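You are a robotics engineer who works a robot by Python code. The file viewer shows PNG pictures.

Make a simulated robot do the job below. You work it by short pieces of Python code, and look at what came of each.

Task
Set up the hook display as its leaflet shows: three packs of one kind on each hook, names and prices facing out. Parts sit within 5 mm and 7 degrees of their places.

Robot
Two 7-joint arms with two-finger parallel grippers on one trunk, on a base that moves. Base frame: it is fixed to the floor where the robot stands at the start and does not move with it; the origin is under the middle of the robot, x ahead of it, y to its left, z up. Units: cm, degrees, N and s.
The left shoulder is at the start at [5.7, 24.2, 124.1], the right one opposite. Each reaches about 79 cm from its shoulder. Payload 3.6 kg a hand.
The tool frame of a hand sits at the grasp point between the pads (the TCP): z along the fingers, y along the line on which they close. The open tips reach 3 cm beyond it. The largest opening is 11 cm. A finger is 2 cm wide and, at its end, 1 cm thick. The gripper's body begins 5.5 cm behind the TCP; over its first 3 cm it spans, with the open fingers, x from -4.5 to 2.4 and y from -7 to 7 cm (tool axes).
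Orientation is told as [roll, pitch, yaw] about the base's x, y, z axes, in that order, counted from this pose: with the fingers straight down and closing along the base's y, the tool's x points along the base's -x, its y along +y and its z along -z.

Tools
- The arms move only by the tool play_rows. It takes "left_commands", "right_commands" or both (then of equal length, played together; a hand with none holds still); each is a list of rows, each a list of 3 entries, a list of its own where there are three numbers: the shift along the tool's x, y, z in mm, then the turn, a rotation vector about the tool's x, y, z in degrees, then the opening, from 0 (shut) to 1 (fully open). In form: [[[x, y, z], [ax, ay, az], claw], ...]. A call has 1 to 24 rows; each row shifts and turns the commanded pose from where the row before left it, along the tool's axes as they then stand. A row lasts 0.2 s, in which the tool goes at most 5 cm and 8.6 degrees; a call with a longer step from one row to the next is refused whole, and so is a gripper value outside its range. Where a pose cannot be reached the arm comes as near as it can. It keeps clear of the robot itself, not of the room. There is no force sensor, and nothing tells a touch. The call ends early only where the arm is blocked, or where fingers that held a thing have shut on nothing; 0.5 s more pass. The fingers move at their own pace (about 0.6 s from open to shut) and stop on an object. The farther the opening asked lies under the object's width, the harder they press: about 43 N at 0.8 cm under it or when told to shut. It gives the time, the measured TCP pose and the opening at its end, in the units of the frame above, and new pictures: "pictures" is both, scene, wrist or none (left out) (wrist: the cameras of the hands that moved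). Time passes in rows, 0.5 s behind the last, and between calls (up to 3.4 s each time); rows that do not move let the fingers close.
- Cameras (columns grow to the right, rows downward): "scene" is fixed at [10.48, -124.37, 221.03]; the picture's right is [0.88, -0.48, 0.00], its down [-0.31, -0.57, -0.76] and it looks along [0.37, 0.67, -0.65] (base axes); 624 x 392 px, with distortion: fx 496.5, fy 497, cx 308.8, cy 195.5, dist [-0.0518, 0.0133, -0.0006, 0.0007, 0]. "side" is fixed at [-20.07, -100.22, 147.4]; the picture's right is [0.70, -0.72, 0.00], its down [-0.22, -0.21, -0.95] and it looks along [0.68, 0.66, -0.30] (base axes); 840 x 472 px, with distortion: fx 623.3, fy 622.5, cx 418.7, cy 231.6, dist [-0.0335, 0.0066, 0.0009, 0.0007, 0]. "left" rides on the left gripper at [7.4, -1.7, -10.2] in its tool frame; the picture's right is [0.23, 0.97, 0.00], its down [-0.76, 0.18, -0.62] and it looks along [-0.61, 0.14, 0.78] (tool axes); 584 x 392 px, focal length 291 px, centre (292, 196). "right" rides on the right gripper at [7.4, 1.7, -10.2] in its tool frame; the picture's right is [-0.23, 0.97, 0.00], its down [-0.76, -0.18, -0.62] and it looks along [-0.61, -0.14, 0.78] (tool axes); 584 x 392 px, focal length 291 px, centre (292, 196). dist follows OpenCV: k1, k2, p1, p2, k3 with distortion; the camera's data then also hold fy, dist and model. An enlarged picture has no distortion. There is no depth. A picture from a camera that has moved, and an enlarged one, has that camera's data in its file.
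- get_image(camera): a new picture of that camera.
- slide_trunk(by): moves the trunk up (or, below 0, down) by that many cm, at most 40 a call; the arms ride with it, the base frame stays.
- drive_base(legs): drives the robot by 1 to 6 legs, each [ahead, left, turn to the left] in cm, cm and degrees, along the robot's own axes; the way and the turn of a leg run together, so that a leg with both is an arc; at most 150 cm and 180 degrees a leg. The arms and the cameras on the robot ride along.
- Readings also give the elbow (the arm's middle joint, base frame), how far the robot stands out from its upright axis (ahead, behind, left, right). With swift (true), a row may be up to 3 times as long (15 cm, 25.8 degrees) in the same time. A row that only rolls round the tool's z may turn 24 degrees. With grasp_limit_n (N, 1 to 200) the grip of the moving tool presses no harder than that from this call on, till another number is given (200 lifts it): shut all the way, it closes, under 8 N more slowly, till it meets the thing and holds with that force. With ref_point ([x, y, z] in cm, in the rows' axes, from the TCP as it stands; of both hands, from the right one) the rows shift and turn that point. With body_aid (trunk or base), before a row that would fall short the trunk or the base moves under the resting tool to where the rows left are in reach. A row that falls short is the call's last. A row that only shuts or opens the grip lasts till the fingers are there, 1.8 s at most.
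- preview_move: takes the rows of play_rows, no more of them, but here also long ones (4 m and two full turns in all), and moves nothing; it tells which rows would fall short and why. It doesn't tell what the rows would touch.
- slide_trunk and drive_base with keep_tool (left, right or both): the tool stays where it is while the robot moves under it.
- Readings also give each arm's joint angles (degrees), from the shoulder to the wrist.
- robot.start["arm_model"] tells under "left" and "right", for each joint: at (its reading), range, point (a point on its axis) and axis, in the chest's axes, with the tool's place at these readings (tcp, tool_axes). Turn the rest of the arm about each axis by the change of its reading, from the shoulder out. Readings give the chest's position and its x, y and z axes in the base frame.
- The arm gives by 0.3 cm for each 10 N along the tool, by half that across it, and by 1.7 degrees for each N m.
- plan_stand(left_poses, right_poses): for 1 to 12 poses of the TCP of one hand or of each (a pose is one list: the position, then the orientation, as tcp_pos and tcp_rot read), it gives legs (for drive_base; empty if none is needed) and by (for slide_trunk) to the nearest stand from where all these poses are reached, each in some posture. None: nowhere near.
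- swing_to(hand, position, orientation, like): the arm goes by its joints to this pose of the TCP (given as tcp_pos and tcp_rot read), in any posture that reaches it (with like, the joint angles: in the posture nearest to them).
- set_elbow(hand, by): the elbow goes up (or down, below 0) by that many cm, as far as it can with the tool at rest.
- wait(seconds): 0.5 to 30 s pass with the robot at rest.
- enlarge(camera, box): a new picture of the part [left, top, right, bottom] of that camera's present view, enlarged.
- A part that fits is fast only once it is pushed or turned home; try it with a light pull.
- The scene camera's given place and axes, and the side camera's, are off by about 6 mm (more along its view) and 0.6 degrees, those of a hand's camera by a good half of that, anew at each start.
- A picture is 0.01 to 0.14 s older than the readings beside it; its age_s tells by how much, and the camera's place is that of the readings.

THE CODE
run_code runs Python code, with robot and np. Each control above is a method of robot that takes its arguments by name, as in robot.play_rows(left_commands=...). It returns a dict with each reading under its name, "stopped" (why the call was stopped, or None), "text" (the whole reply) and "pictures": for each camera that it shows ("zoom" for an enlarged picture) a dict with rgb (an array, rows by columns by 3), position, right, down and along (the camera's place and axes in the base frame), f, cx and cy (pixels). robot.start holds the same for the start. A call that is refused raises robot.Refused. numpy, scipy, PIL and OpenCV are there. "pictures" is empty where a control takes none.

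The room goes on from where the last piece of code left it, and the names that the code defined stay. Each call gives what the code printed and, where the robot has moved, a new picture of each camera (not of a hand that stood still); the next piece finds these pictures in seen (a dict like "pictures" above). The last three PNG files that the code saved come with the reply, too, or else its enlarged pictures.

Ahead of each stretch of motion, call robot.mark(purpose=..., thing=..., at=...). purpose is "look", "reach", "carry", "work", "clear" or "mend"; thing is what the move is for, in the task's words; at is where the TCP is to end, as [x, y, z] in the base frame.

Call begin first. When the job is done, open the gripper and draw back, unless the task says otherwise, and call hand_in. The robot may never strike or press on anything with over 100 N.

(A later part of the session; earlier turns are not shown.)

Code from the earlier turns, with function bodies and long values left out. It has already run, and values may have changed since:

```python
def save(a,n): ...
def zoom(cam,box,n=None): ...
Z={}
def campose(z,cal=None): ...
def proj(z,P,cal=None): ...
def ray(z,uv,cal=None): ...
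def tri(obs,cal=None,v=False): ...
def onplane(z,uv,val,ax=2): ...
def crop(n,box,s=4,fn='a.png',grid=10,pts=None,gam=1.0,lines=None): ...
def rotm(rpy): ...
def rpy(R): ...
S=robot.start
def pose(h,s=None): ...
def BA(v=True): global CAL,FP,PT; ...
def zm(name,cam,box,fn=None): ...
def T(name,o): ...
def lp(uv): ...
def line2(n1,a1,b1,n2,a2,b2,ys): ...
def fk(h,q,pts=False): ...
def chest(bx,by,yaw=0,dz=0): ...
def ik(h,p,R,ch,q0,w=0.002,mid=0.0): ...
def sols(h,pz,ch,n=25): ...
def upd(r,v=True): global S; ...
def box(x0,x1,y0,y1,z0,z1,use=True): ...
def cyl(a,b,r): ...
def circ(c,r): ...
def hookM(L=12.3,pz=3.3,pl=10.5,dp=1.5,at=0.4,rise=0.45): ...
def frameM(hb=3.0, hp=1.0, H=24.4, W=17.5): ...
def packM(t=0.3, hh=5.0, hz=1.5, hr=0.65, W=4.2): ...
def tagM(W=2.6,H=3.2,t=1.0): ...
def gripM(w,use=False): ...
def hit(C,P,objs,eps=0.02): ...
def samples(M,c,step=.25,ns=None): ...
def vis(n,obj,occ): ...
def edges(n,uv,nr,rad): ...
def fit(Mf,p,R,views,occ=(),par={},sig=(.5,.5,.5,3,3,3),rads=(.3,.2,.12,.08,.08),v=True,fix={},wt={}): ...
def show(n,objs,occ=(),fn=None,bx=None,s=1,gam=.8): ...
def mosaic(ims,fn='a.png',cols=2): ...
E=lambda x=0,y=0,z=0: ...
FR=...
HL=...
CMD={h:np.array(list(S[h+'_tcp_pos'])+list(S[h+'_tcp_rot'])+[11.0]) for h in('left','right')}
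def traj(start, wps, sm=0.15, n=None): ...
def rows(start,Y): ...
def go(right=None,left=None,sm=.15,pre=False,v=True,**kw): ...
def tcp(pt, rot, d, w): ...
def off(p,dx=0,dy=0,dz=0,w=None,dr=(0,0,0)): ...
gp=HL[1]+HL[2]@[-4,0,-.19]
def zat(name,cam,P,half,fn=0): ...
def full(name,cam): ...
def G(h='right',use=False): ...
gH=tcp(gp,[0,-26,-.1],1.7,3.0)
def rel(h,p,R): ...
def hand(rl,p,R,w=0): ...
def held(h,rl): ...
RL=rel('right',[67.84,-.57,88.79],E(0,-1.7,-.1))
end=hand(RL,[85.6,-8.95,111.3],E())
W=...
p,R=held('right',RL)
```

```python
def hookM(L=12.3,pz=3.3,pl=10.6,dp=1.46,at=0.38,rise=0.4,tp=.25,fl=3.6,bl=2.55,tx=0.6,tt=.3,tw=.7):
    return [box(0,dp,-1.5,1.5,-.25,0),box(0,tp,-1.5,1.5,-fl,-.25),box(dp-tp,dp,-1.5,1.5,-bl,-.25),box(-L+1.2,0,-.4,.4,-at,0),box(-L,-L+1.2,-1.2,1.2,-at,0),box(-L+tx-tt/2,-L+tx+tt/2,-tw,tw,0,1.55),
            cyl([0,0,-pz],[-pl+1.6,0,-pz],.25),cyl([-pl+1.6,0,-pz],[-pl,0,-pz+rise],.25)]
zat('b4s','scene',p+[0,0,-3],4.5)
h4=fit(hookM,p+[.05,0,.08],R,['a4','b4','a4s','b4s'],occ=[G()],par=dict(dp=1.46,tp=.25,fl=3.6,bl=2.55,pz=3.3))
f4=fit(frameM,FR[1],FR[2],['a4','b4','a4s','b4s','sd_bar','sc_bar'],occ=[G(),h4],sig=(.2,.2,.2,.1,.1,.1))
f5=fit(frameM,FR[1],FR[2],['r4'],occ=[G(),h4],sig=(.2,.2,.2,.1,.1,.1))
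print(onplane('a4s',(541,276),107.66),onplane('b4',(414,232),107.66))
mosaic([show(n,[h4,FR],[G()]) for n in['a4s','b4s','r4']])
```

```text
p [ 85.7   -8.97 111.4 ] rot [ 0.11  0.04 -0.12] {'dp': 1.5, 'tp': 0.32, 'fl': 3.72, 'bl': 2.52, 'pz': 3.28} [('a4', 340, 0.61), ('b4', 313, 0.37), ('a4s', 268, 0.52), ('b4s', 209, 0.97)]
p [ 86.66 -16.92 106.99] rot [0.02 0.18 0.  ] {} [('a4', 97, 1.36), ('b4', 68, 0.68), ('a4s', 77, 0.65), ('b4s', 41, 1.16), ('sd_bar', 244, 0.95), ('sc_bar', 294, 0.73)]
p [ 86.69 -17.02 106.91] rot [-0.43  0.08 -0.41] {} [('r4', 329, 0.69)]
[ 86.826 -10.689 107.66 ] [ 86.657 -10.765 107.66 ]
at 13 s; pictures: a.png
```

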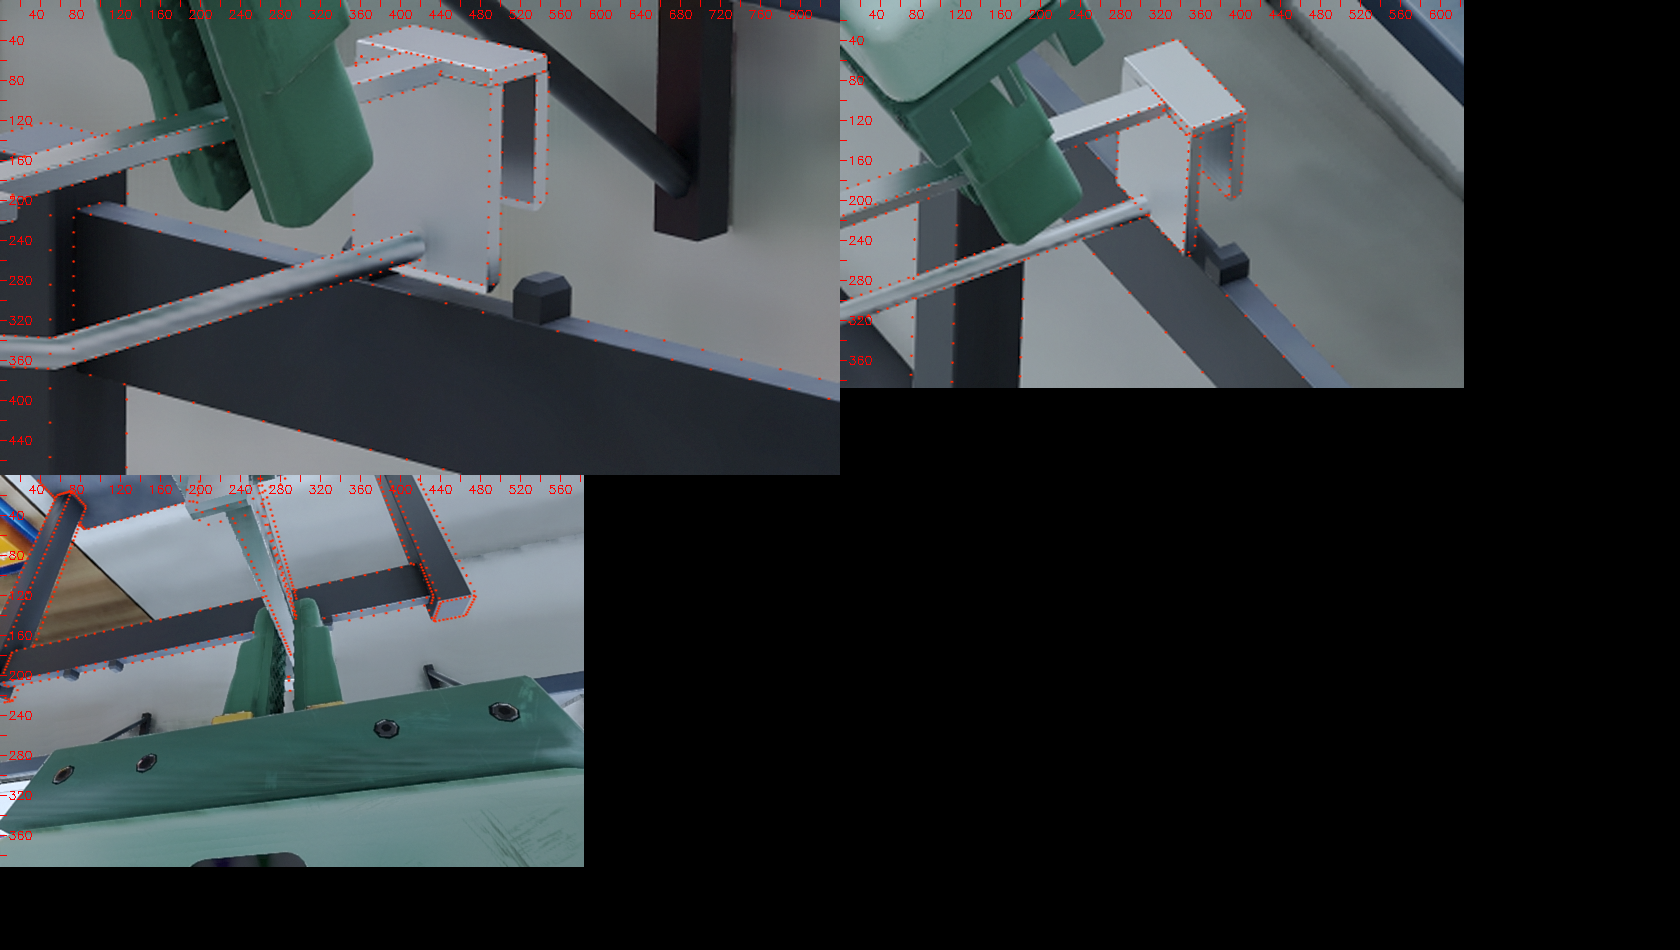

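```python
hookM.__defaults__=(12.3,3.3,10.6,1.48,0.38,0.4,.28,3.68,2.55,.6,.3,.7)
FR=(frameM(),np.array([86.66,-16.92,106.99]),E(0,.15,0))
RL=rel('right',h4[1],h4[2])
go([(hand(RL,[85.82,-8.92,110.4],E()),.4),(hand(RL,[85.92,-8.92,109.75],E()),.35)],sm=.1)
def lookhook(tag,p,R):
    zat('a'+tag,'side',p+[-4,0,-2],5.5); zat('b'+tag,'scene',p+[-2,0,-2],6.5); zat('as'+tag,'side',p+[0,0,-2],4); zat('bs'+tag,'scene',p+[0,0,-2],4.5)
    vs=[k+tag for k in('a','b','as','bs')]
    h=fit(hookM,p,R,vs,occ=[G(),FR]); mosaic([show(vs[0],[h,FR],[G()]),show(vs[1],[h,FR],[G()]),Z[vs[2]]['rgb'],Z[vs[3]]['rgb']]); return h
h5=lookhook('5',*held('right',RL))
```

```text
t 14.6 stopped None right [81.04, -8.91, 110.97] [0.1, -24.4, 0.1] w 0.67 err [-0.08 -0.   -0.03] q [109.2, 15.8, -104.5, 70.8, -118.4, 82.8, -146.9] el [53.42, -29.98, 130.45] chest [21.33, 0.08, 124.26]
p [ 85.81  -8.97 109.83] rot [ 0.47 -0.08 -0.22] {} [('a5', 339, 0.63), ('b5', 327, 0.69), ('as5', 273, 0.61), ('bs5', 216, 1.27)]
at 15 s; pictures: scene, right, side, a.png
```

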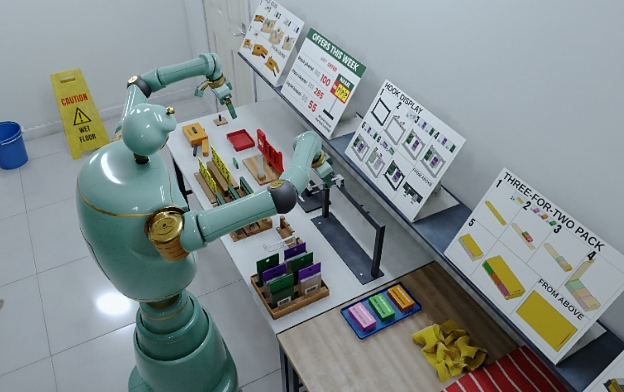

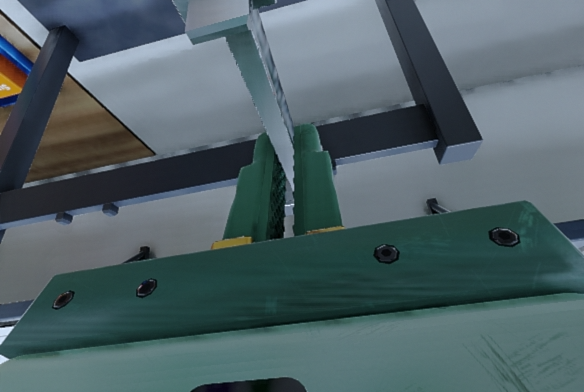

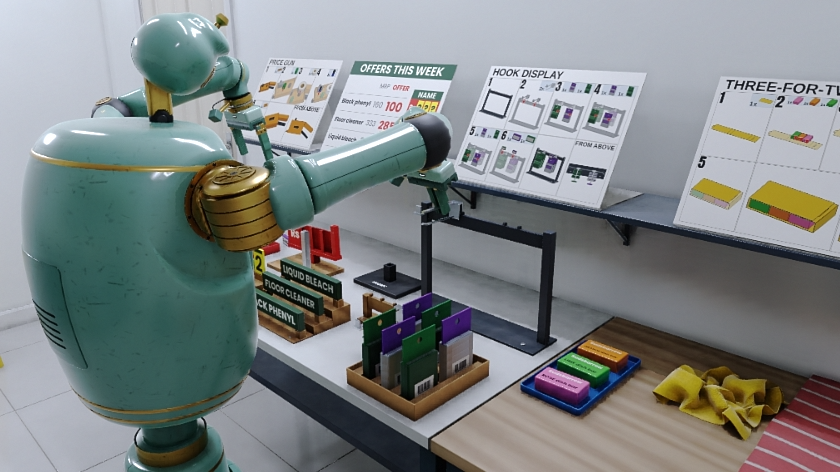

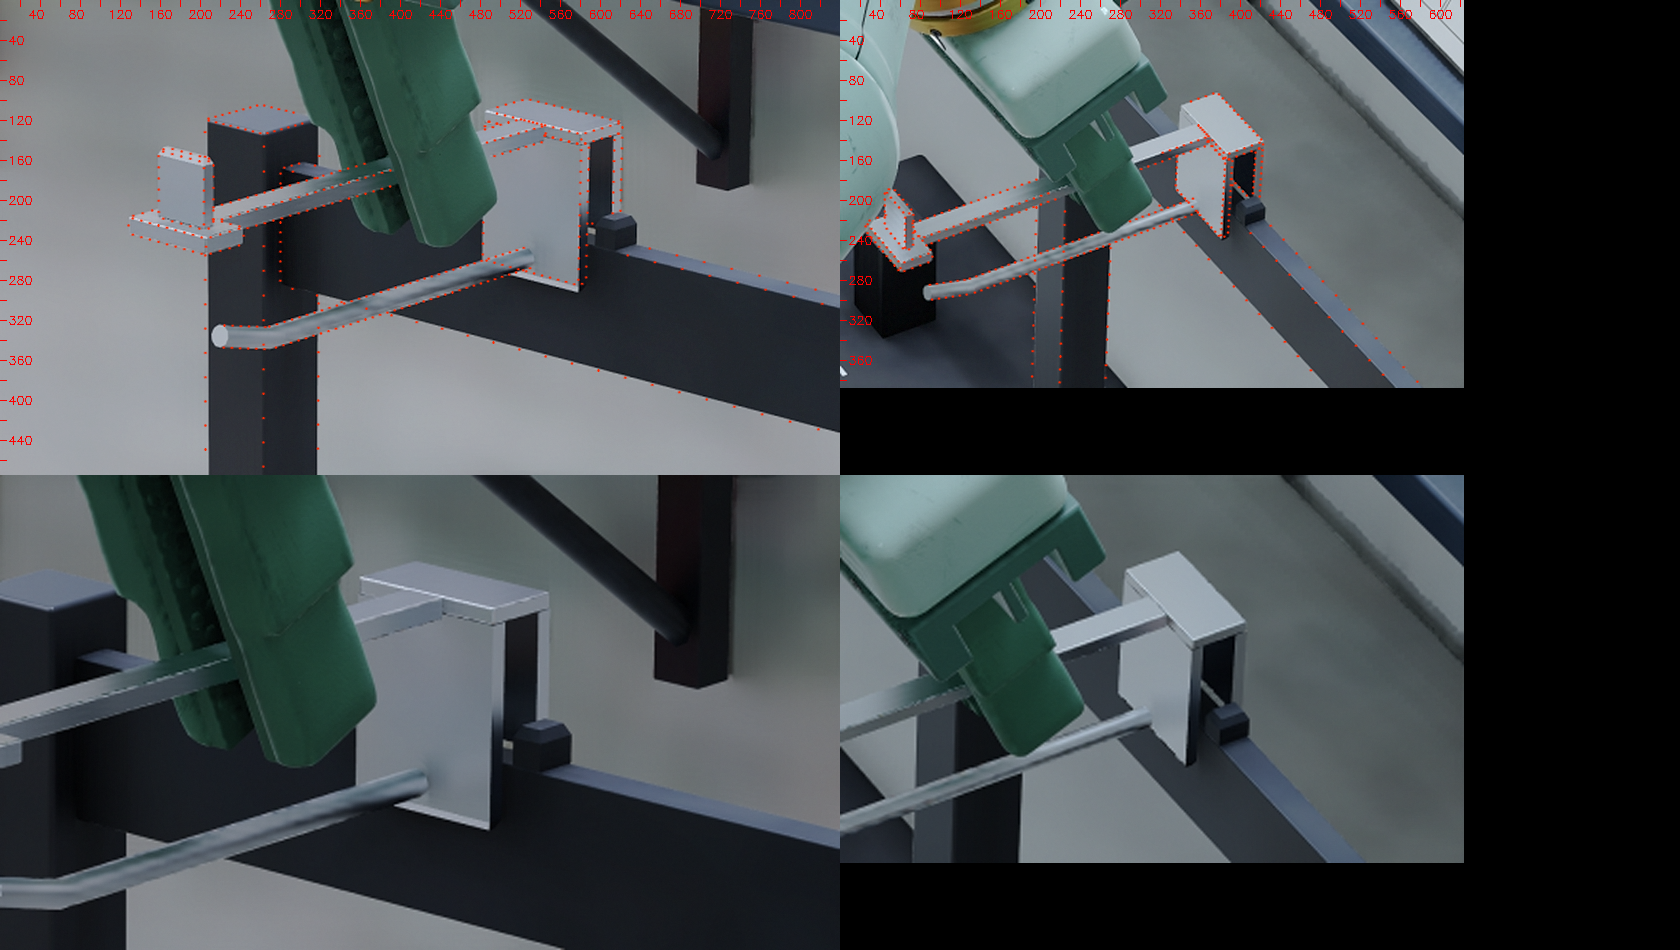

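```python
RL=rel('right',[85.83,-8.95,109.8],E(.1,-.05,-.15))
go([(hand(RL,[85.93,-8.92,109.55],E()),.25),(hand(RL,[85.92,-8.92,107.9],E()),.7),(hand(RL,[85.9,-8.92,107.2],E(0,-.8,0)),.45)],sm=.08)
h6=lookhook('6',*held('right',RL))
```

```text
t 16.6 stopped None right [81.04, -8.96, 108.39] [-0.1, -25.0, 0.5] w 0.67 err [-0.14 -0.07  0.05] q [106.7, 16.0, -105.3, 71.6, -120.3, 80.0, -144.4] el [53.59, -30.29, 128.87] chest [21.31, 0.06, 124.26]
p [ 85.84  -8.95 107.34] rot [ 0.22 -0.64  0.23] {} [('a6', 304, 0.62), ('b6', 289, 0.7), ('as6', 242, 0.53), ('bs6', 177, 0.94)]
at 17 s; pictures: scene, right, side, a.png
```

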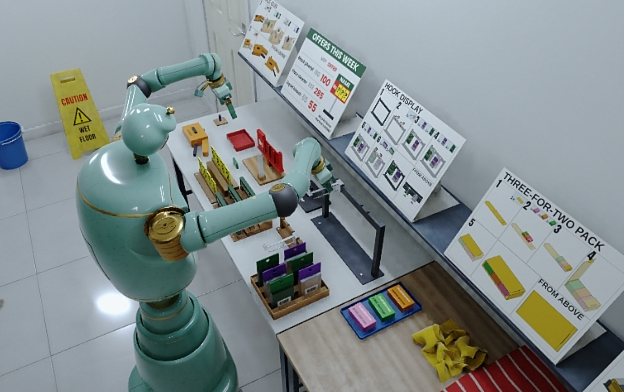

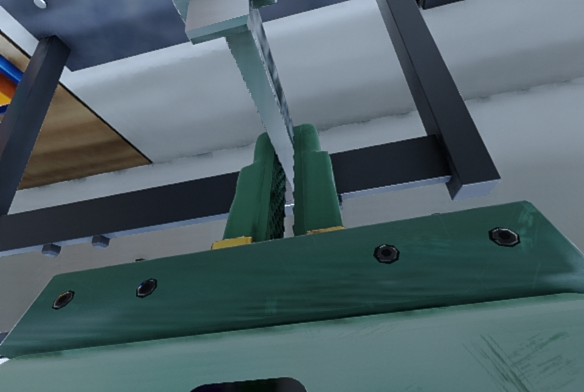

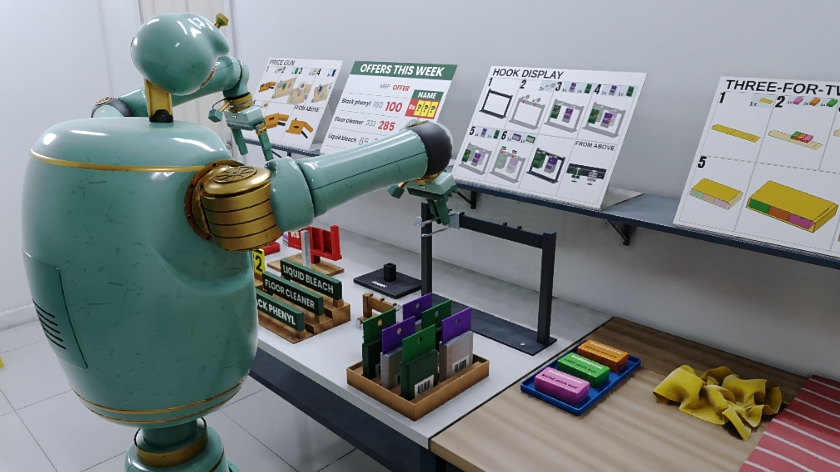

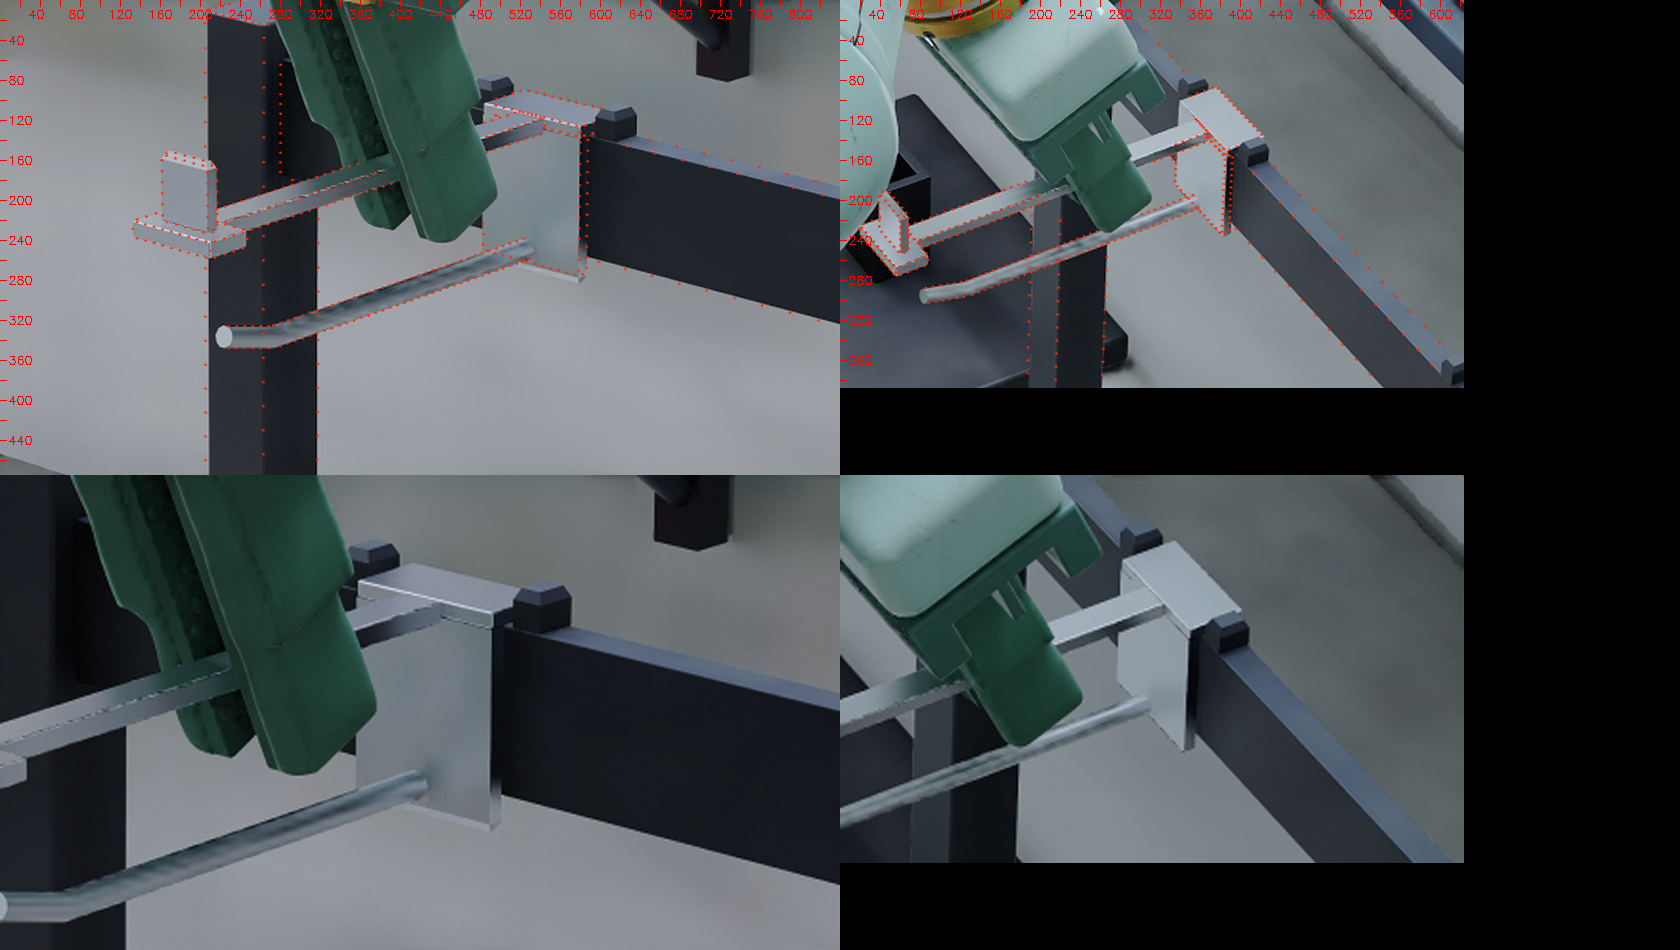

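```python
robot.mark(purpose='work',thing='first hook, press home on the bar',at=off(CMD['right'],dz=-.25)[:3].tolist())
go([(hand(RL,[85.9,-8.92,106.98],E(0,-1.4,0)),.4)],sm=0)
h7=lookhook('7',h6[1]-[0,0,.1],E(0,-1.2,0))
```

```text
t 17.3 stopped None right [80.95, -8.9, 108.37] [-0.1, -26.3, 0.3] w 0.67 err [-0.22 -0.01  0.3 ] q [106.7, 16.3, -105.5, 72.9, -121.6, 79.2, -142.3] el [53.61, -30.39, 129.02] chest [21.16, 0.05, 124.09]
p [ 85.8   -8.93 107.32] rot [ 0.32 -1.81 -0.12] {} [('a7', 311, 0.63), ('b7', 304, 0.71), ('as7', 246, 0.53), ('bs7', 188, 0.93)]
at 17 s; pictures: scene, side, a.png
```

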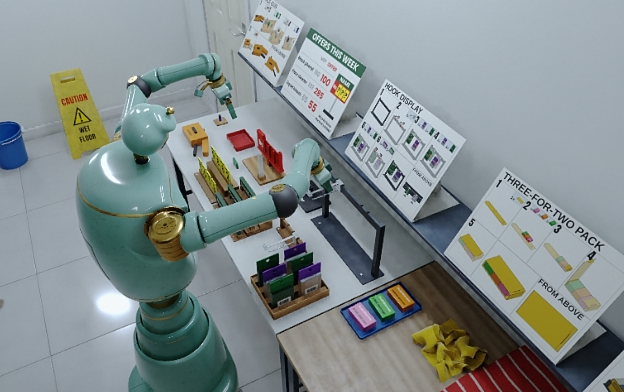

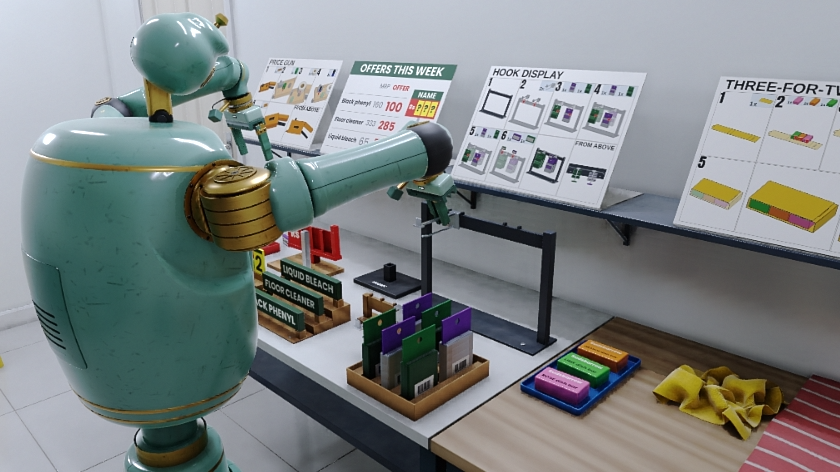

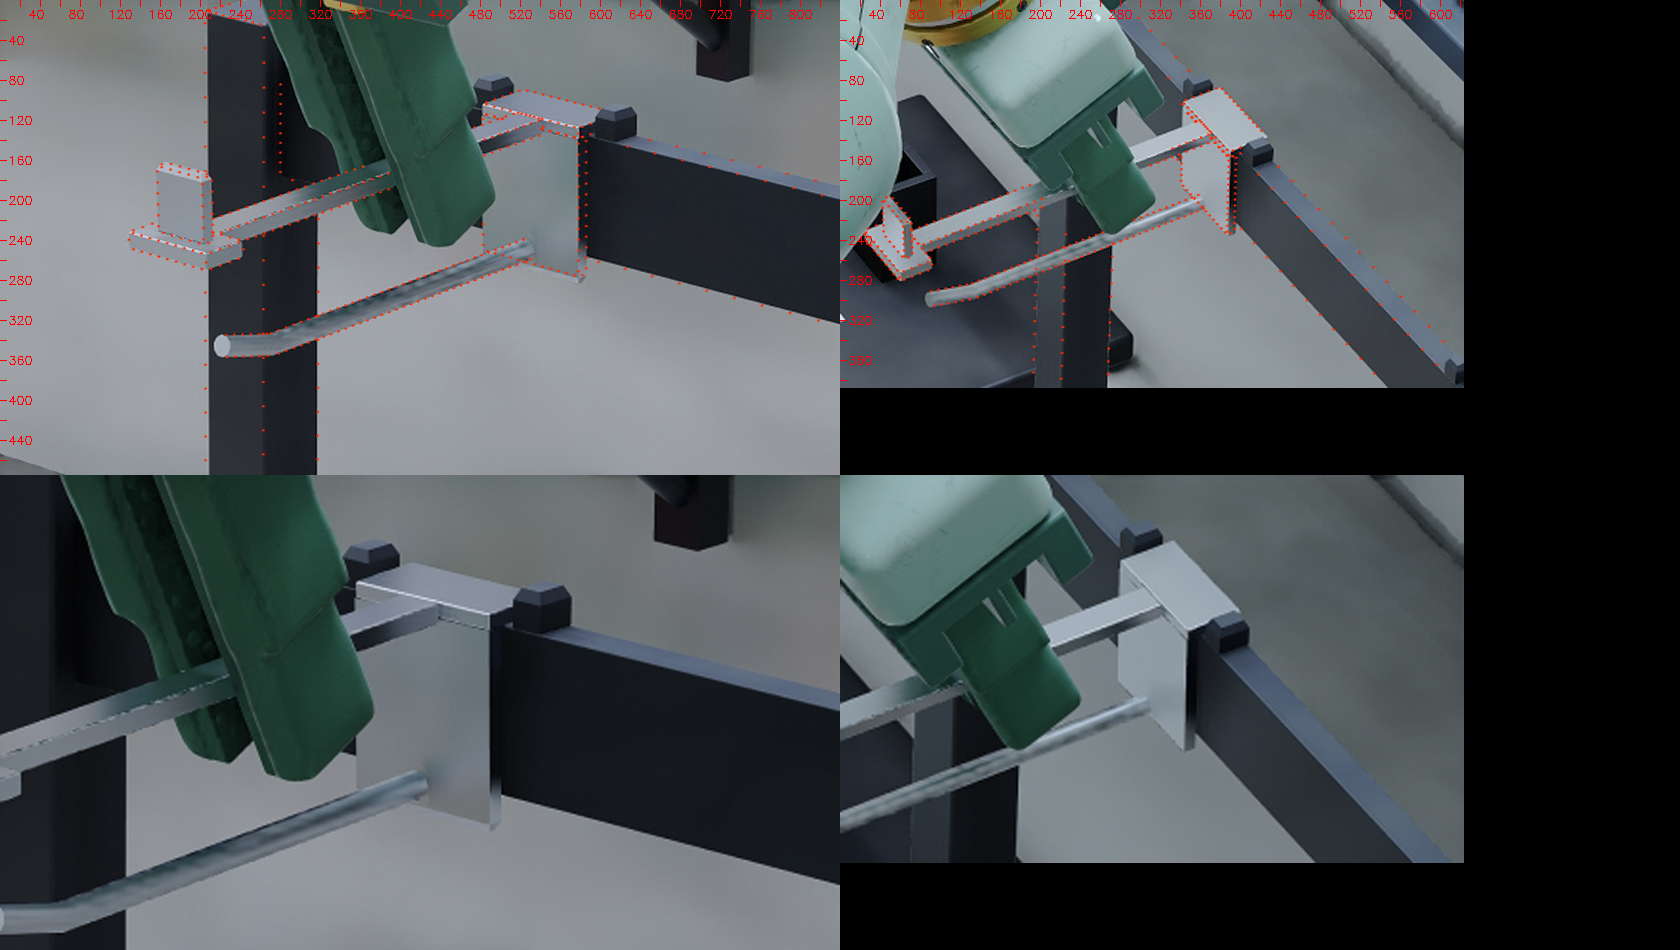

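```python
c=CMD['right'].copy()
robot.mark(purpose='clear',thing='first hook',at=off(c,-2.3,0,5.3)[:3].tolist())
go([(off(c,dz=.2,w=3.5),.4)],sm=0)
HR=(hookM(),np.array([67.83,-8.47,88.79]),E(0,-1.8,-.2))
gp=HR[1]+HR[2]@[-4,0,-.19]; gH=tcp(gp,[0,-26,-.1],1.7,3.0)
robot.mark(purpose='reach',thing='second hook',at=gH[:3].tolist())
W=[(off(c,-2.0,0,5.5,w=3.5),.5),(off(gH,5.5,-.2,23,w=3.5),.65),(off(gH,0.5,0,15),.55),(off(gH,0,0,5),.6),(gH,.6)]
go(W,pre=True); go(W)
zat('a8','side',gp+[-1,0,3],7); zm('r8','right',[110,0,474,245],0); full('r8f','right')
h8=fit(hookM,HR[1]+[-.15,0,.12],HR[2],['r8','r8f'],occ=[G()],sig=(.2,.2,.2,.2,.2,.3))
g8=fit(lambda:gripM(S['right_width'],True),*pose('right'),['r8'],sig=(.2,.2,.2,.05,.05,.05))
mosaic([show(n,[h8,G(use=True)]) for n in['a8','r8']],'b.png')
H1=lookhook('8',h7[1],h7[2])
```

```text
t 18.2 stopped None right [80.93, -9.0, 108.2] [-0.3, -25.6, 0.5] w 3.49 err [-0.24 -0.11 -0.07] q [106.7, 16.0, -105.5, 72.3, -121.0, 79.6, -143.3] el [53.55, -30.24, 128.88] chest [21.23, 0.0, 124.16]
17 rows; max step [(np.float64(32.4), np.float64(0.1))]
every row is in reach
t 22.1 stopped None right [62.91, -8.45, 89.99] [0.0, -25.9, -0.1] w 3.2 err [-0.18  0.   -0.01] q [91.6, 23.1, -118.0, 110.7, -156.3, 80.0, -99.1] el [52.75, -34.14, 120.43] chest [21.2, -0.01, 124.17]
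p [67.65 -8.6  88.74] rot [-0.11 -2.07  0.04] {} [('r8', 293, 0.58), ('r8f', 280, 0.42)]
p [62.7  -8.58 90.07] rot [180.    25.9  179.89] {} [('r8', 65, 0.68)]
p [ 85.95  -8.74 107.14] rot [ 0.3  -2.23 -0.73] {} [('a8', 80, 1.78), ('b8', 352, 0.41), ('as8', 75, 2.2), ('bs8', 247, 0.68)]
at 22 s; pictures: scene, right, side, b.png, a.png
```

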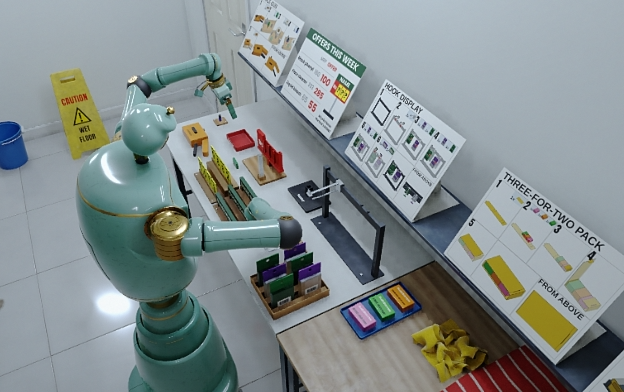

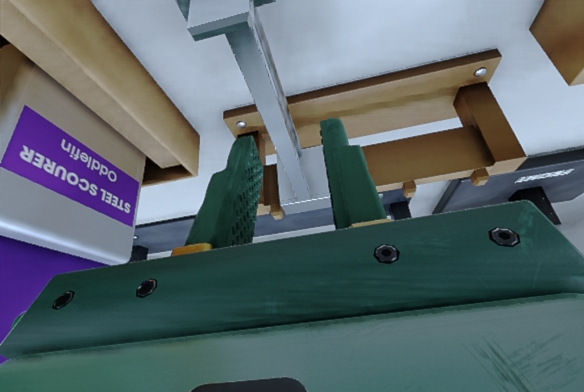

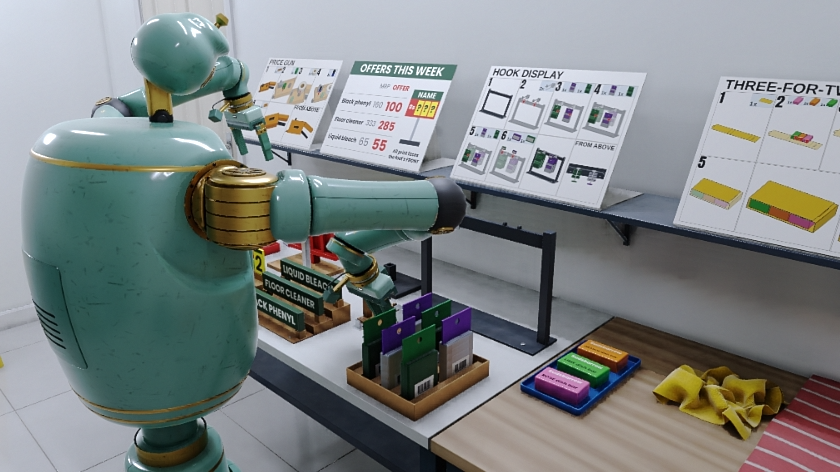

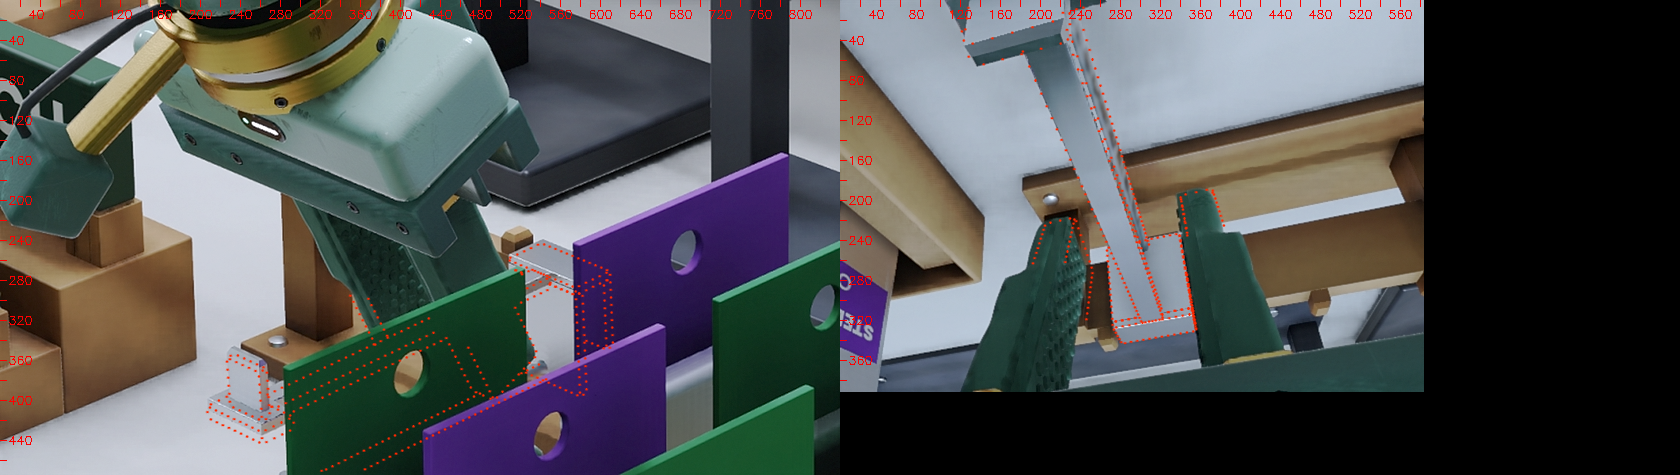

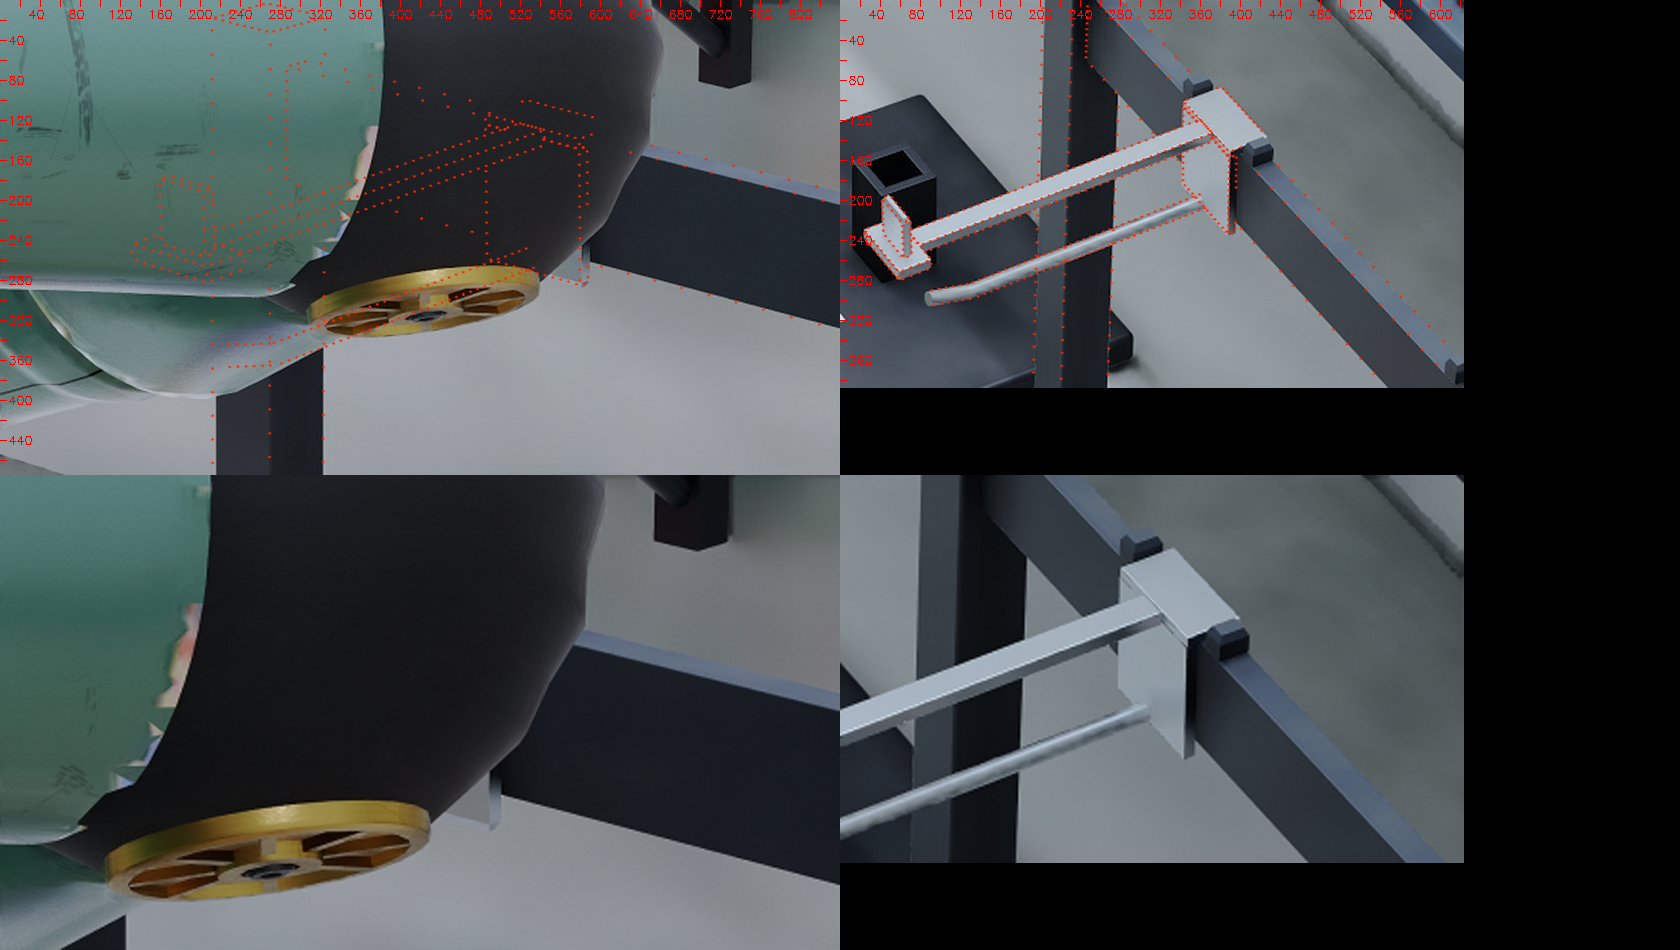

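```python
go([(off(gH,w=0),0.2)],sm=0)
RL=rel('right',[67.83+.1,-8.47,88.79],E(0,-1.7,-.1))
W=[(hand(RL,[67.8,-8.47,93.3],E(0,-1,-.1)),1.0),(hand(RL,[68.3,-9.5,102.5],E(0,-.5,0)),.65),(hand(RL,[74.5,-21,109.5],E()),1.0),(hand(RL,[82,-24.92,111.3],E()),.65),(hand(RL,[85.5,-24.92,111.2],E()),.5),(hand(RL,[85.6,-24.92,109.9],E()),.4)]
go(W,pre=True)
robot.mark(purpose='carry',thing='second hook',at=hand(RL,[85.9,-24.92,107.3],E())[:3].tolist())
go(W)
h9=lookhook('9',*held('right',RL))
```

```text
t 22.6 stopped None right [62.94, -8.45, 90.03] [0.0, -25.7, 0.0] w 0.69 err [-0.15  0.    0.03] q [91.6, 23.1, -117.9, 110.6, -156.1, 80.0, -99.2] el [52.75, -34.14, 120.43] chest [21.2, -0.01, 124.17]
23 rows; max step [(np.float64(29.6), np.float64(0.2))]
every row is in reach
t 27.7 stopped None right [80.66, -24.87, 111.2] [-0.1, -24.2, 0.2] w 0.69 err [-0.14  0.04 -0.06] q [111.7, 37.4, -107.4, 79.6, -115.1, 78.8, -158.9] el [48.83, -41.06, 130.31] chest [21.31, 0.04, 124.24]
p [ 85.51 -24.91 109.93] rot [ 0.41 -0.06 -0.02] {} [('a9', 333, 0.64), ('b9', 297, 1.06), ('as9', 298, 0.54), ('bs9', 185, 1.24)]
at 28 s; pictures: scene, right, side, a.png
```

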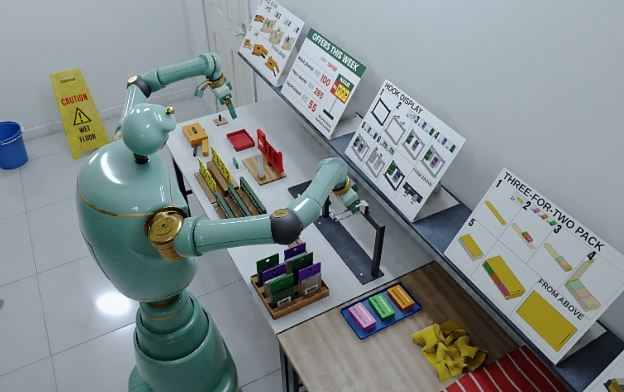

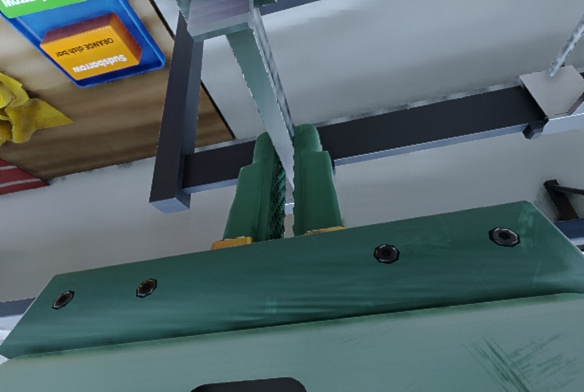

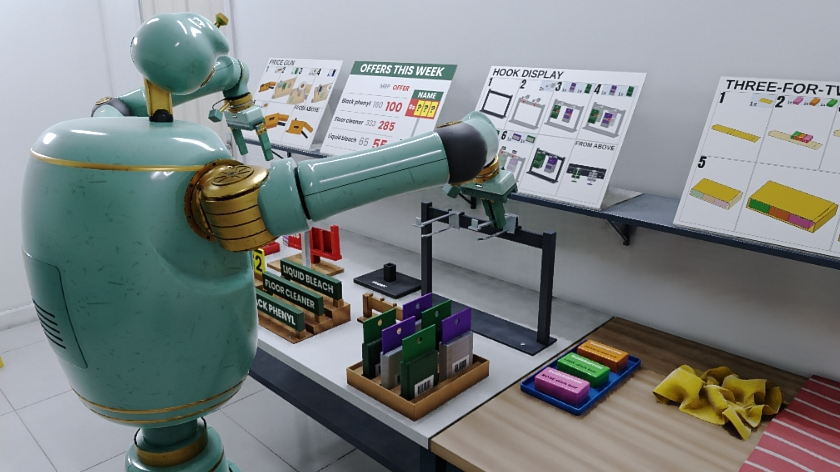

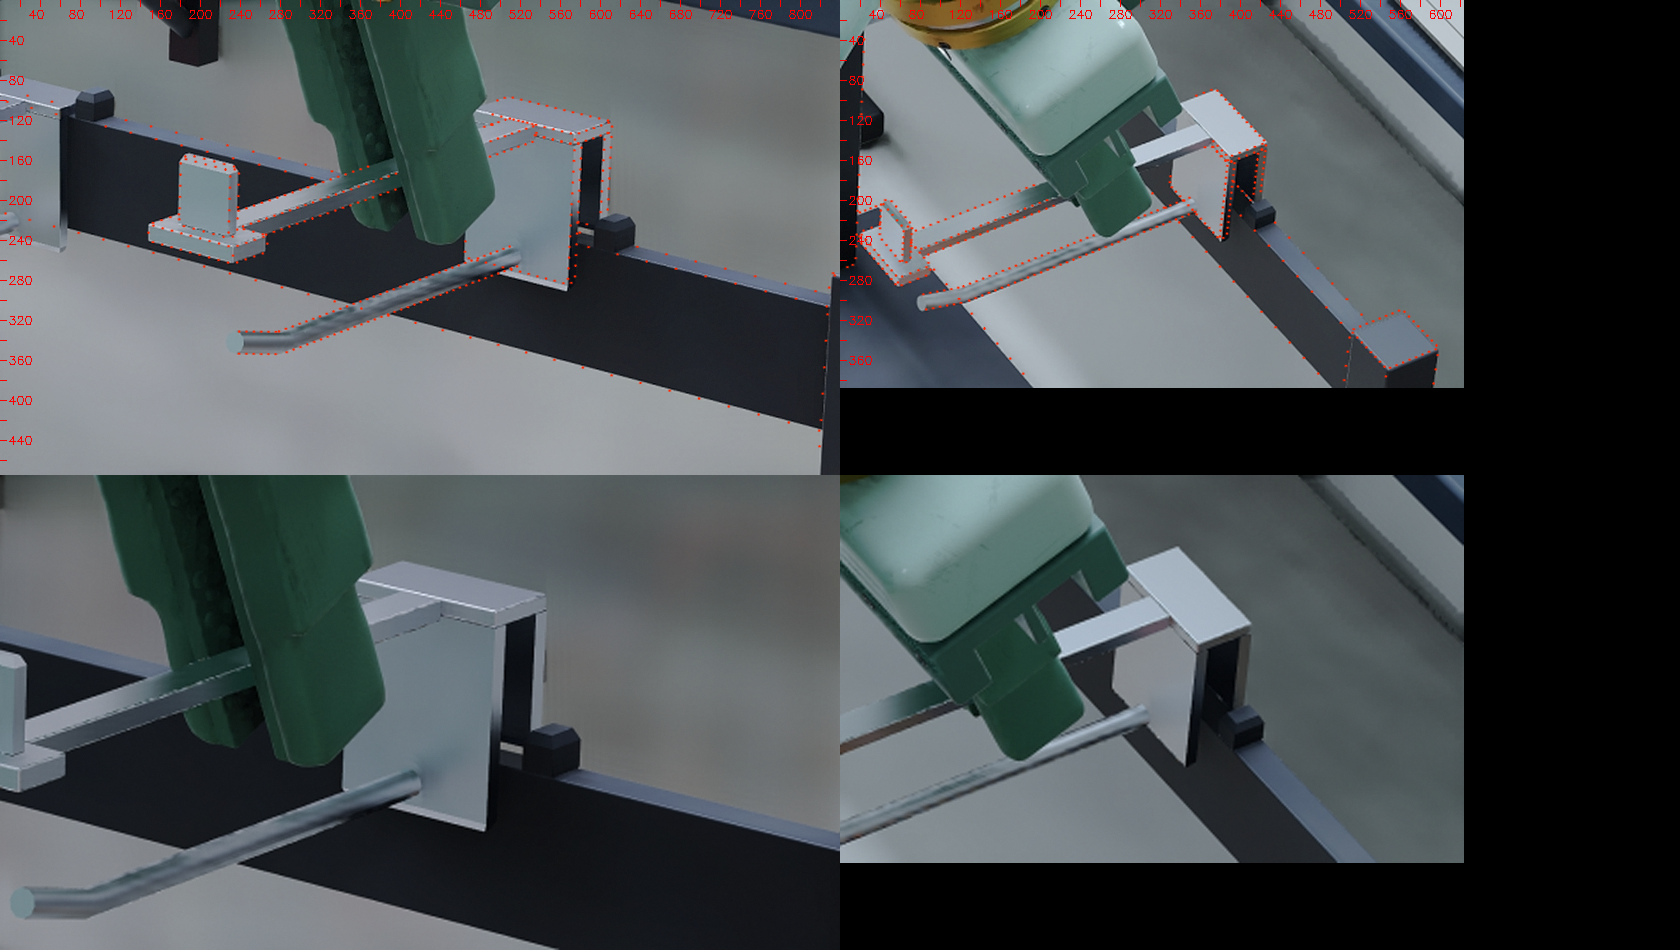

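```python
H1=lookhook('10',h7[1],h7[2])
RL=rel('right',h9[1],E(.1,-.05,0))
go([(hand(RL,[85.92,-24.95,109.75],E()),.4),(hand(RL,[85.9,-24.95,107.9],E()),.75),(hand(RL,[85.86,-24.95,107.1],E(0,-1.0,0)),.55)],sm=.08)
h11=lookhook('11',np.array([85.82,-24.95,107.32]),E(0,-1.3,0))
```

```text
p [ 85.68  -9.03 107.37] rot [ 0.64 -1.69 -0.3 ] {} [('a10', 356, 0.34), ('as10', 286, 0.51)]
t 29.8 stopped None right [80.99, -25.07, 108.56] [0.0, -25.2, 0.1] w 0.69 err [-0.14 -0.12  0.21] q [108.5, 37.7, -107.6, 79.9, -117.0, 74.9, -155.9] el [49.19, -41.22, 129.34] chest [21.19, 0.02, 124.29]
p [ 85.84 -25.07 107.32] rot [ 0.19 -1.07 -0.21] {} [('a11', 281, 0.63), ('b11', 257, 0.72), ('as11', 248, 0.79), ('bs11', 155, 0.95)]
at 30 s; pictures: scene, right, side, a.png
```

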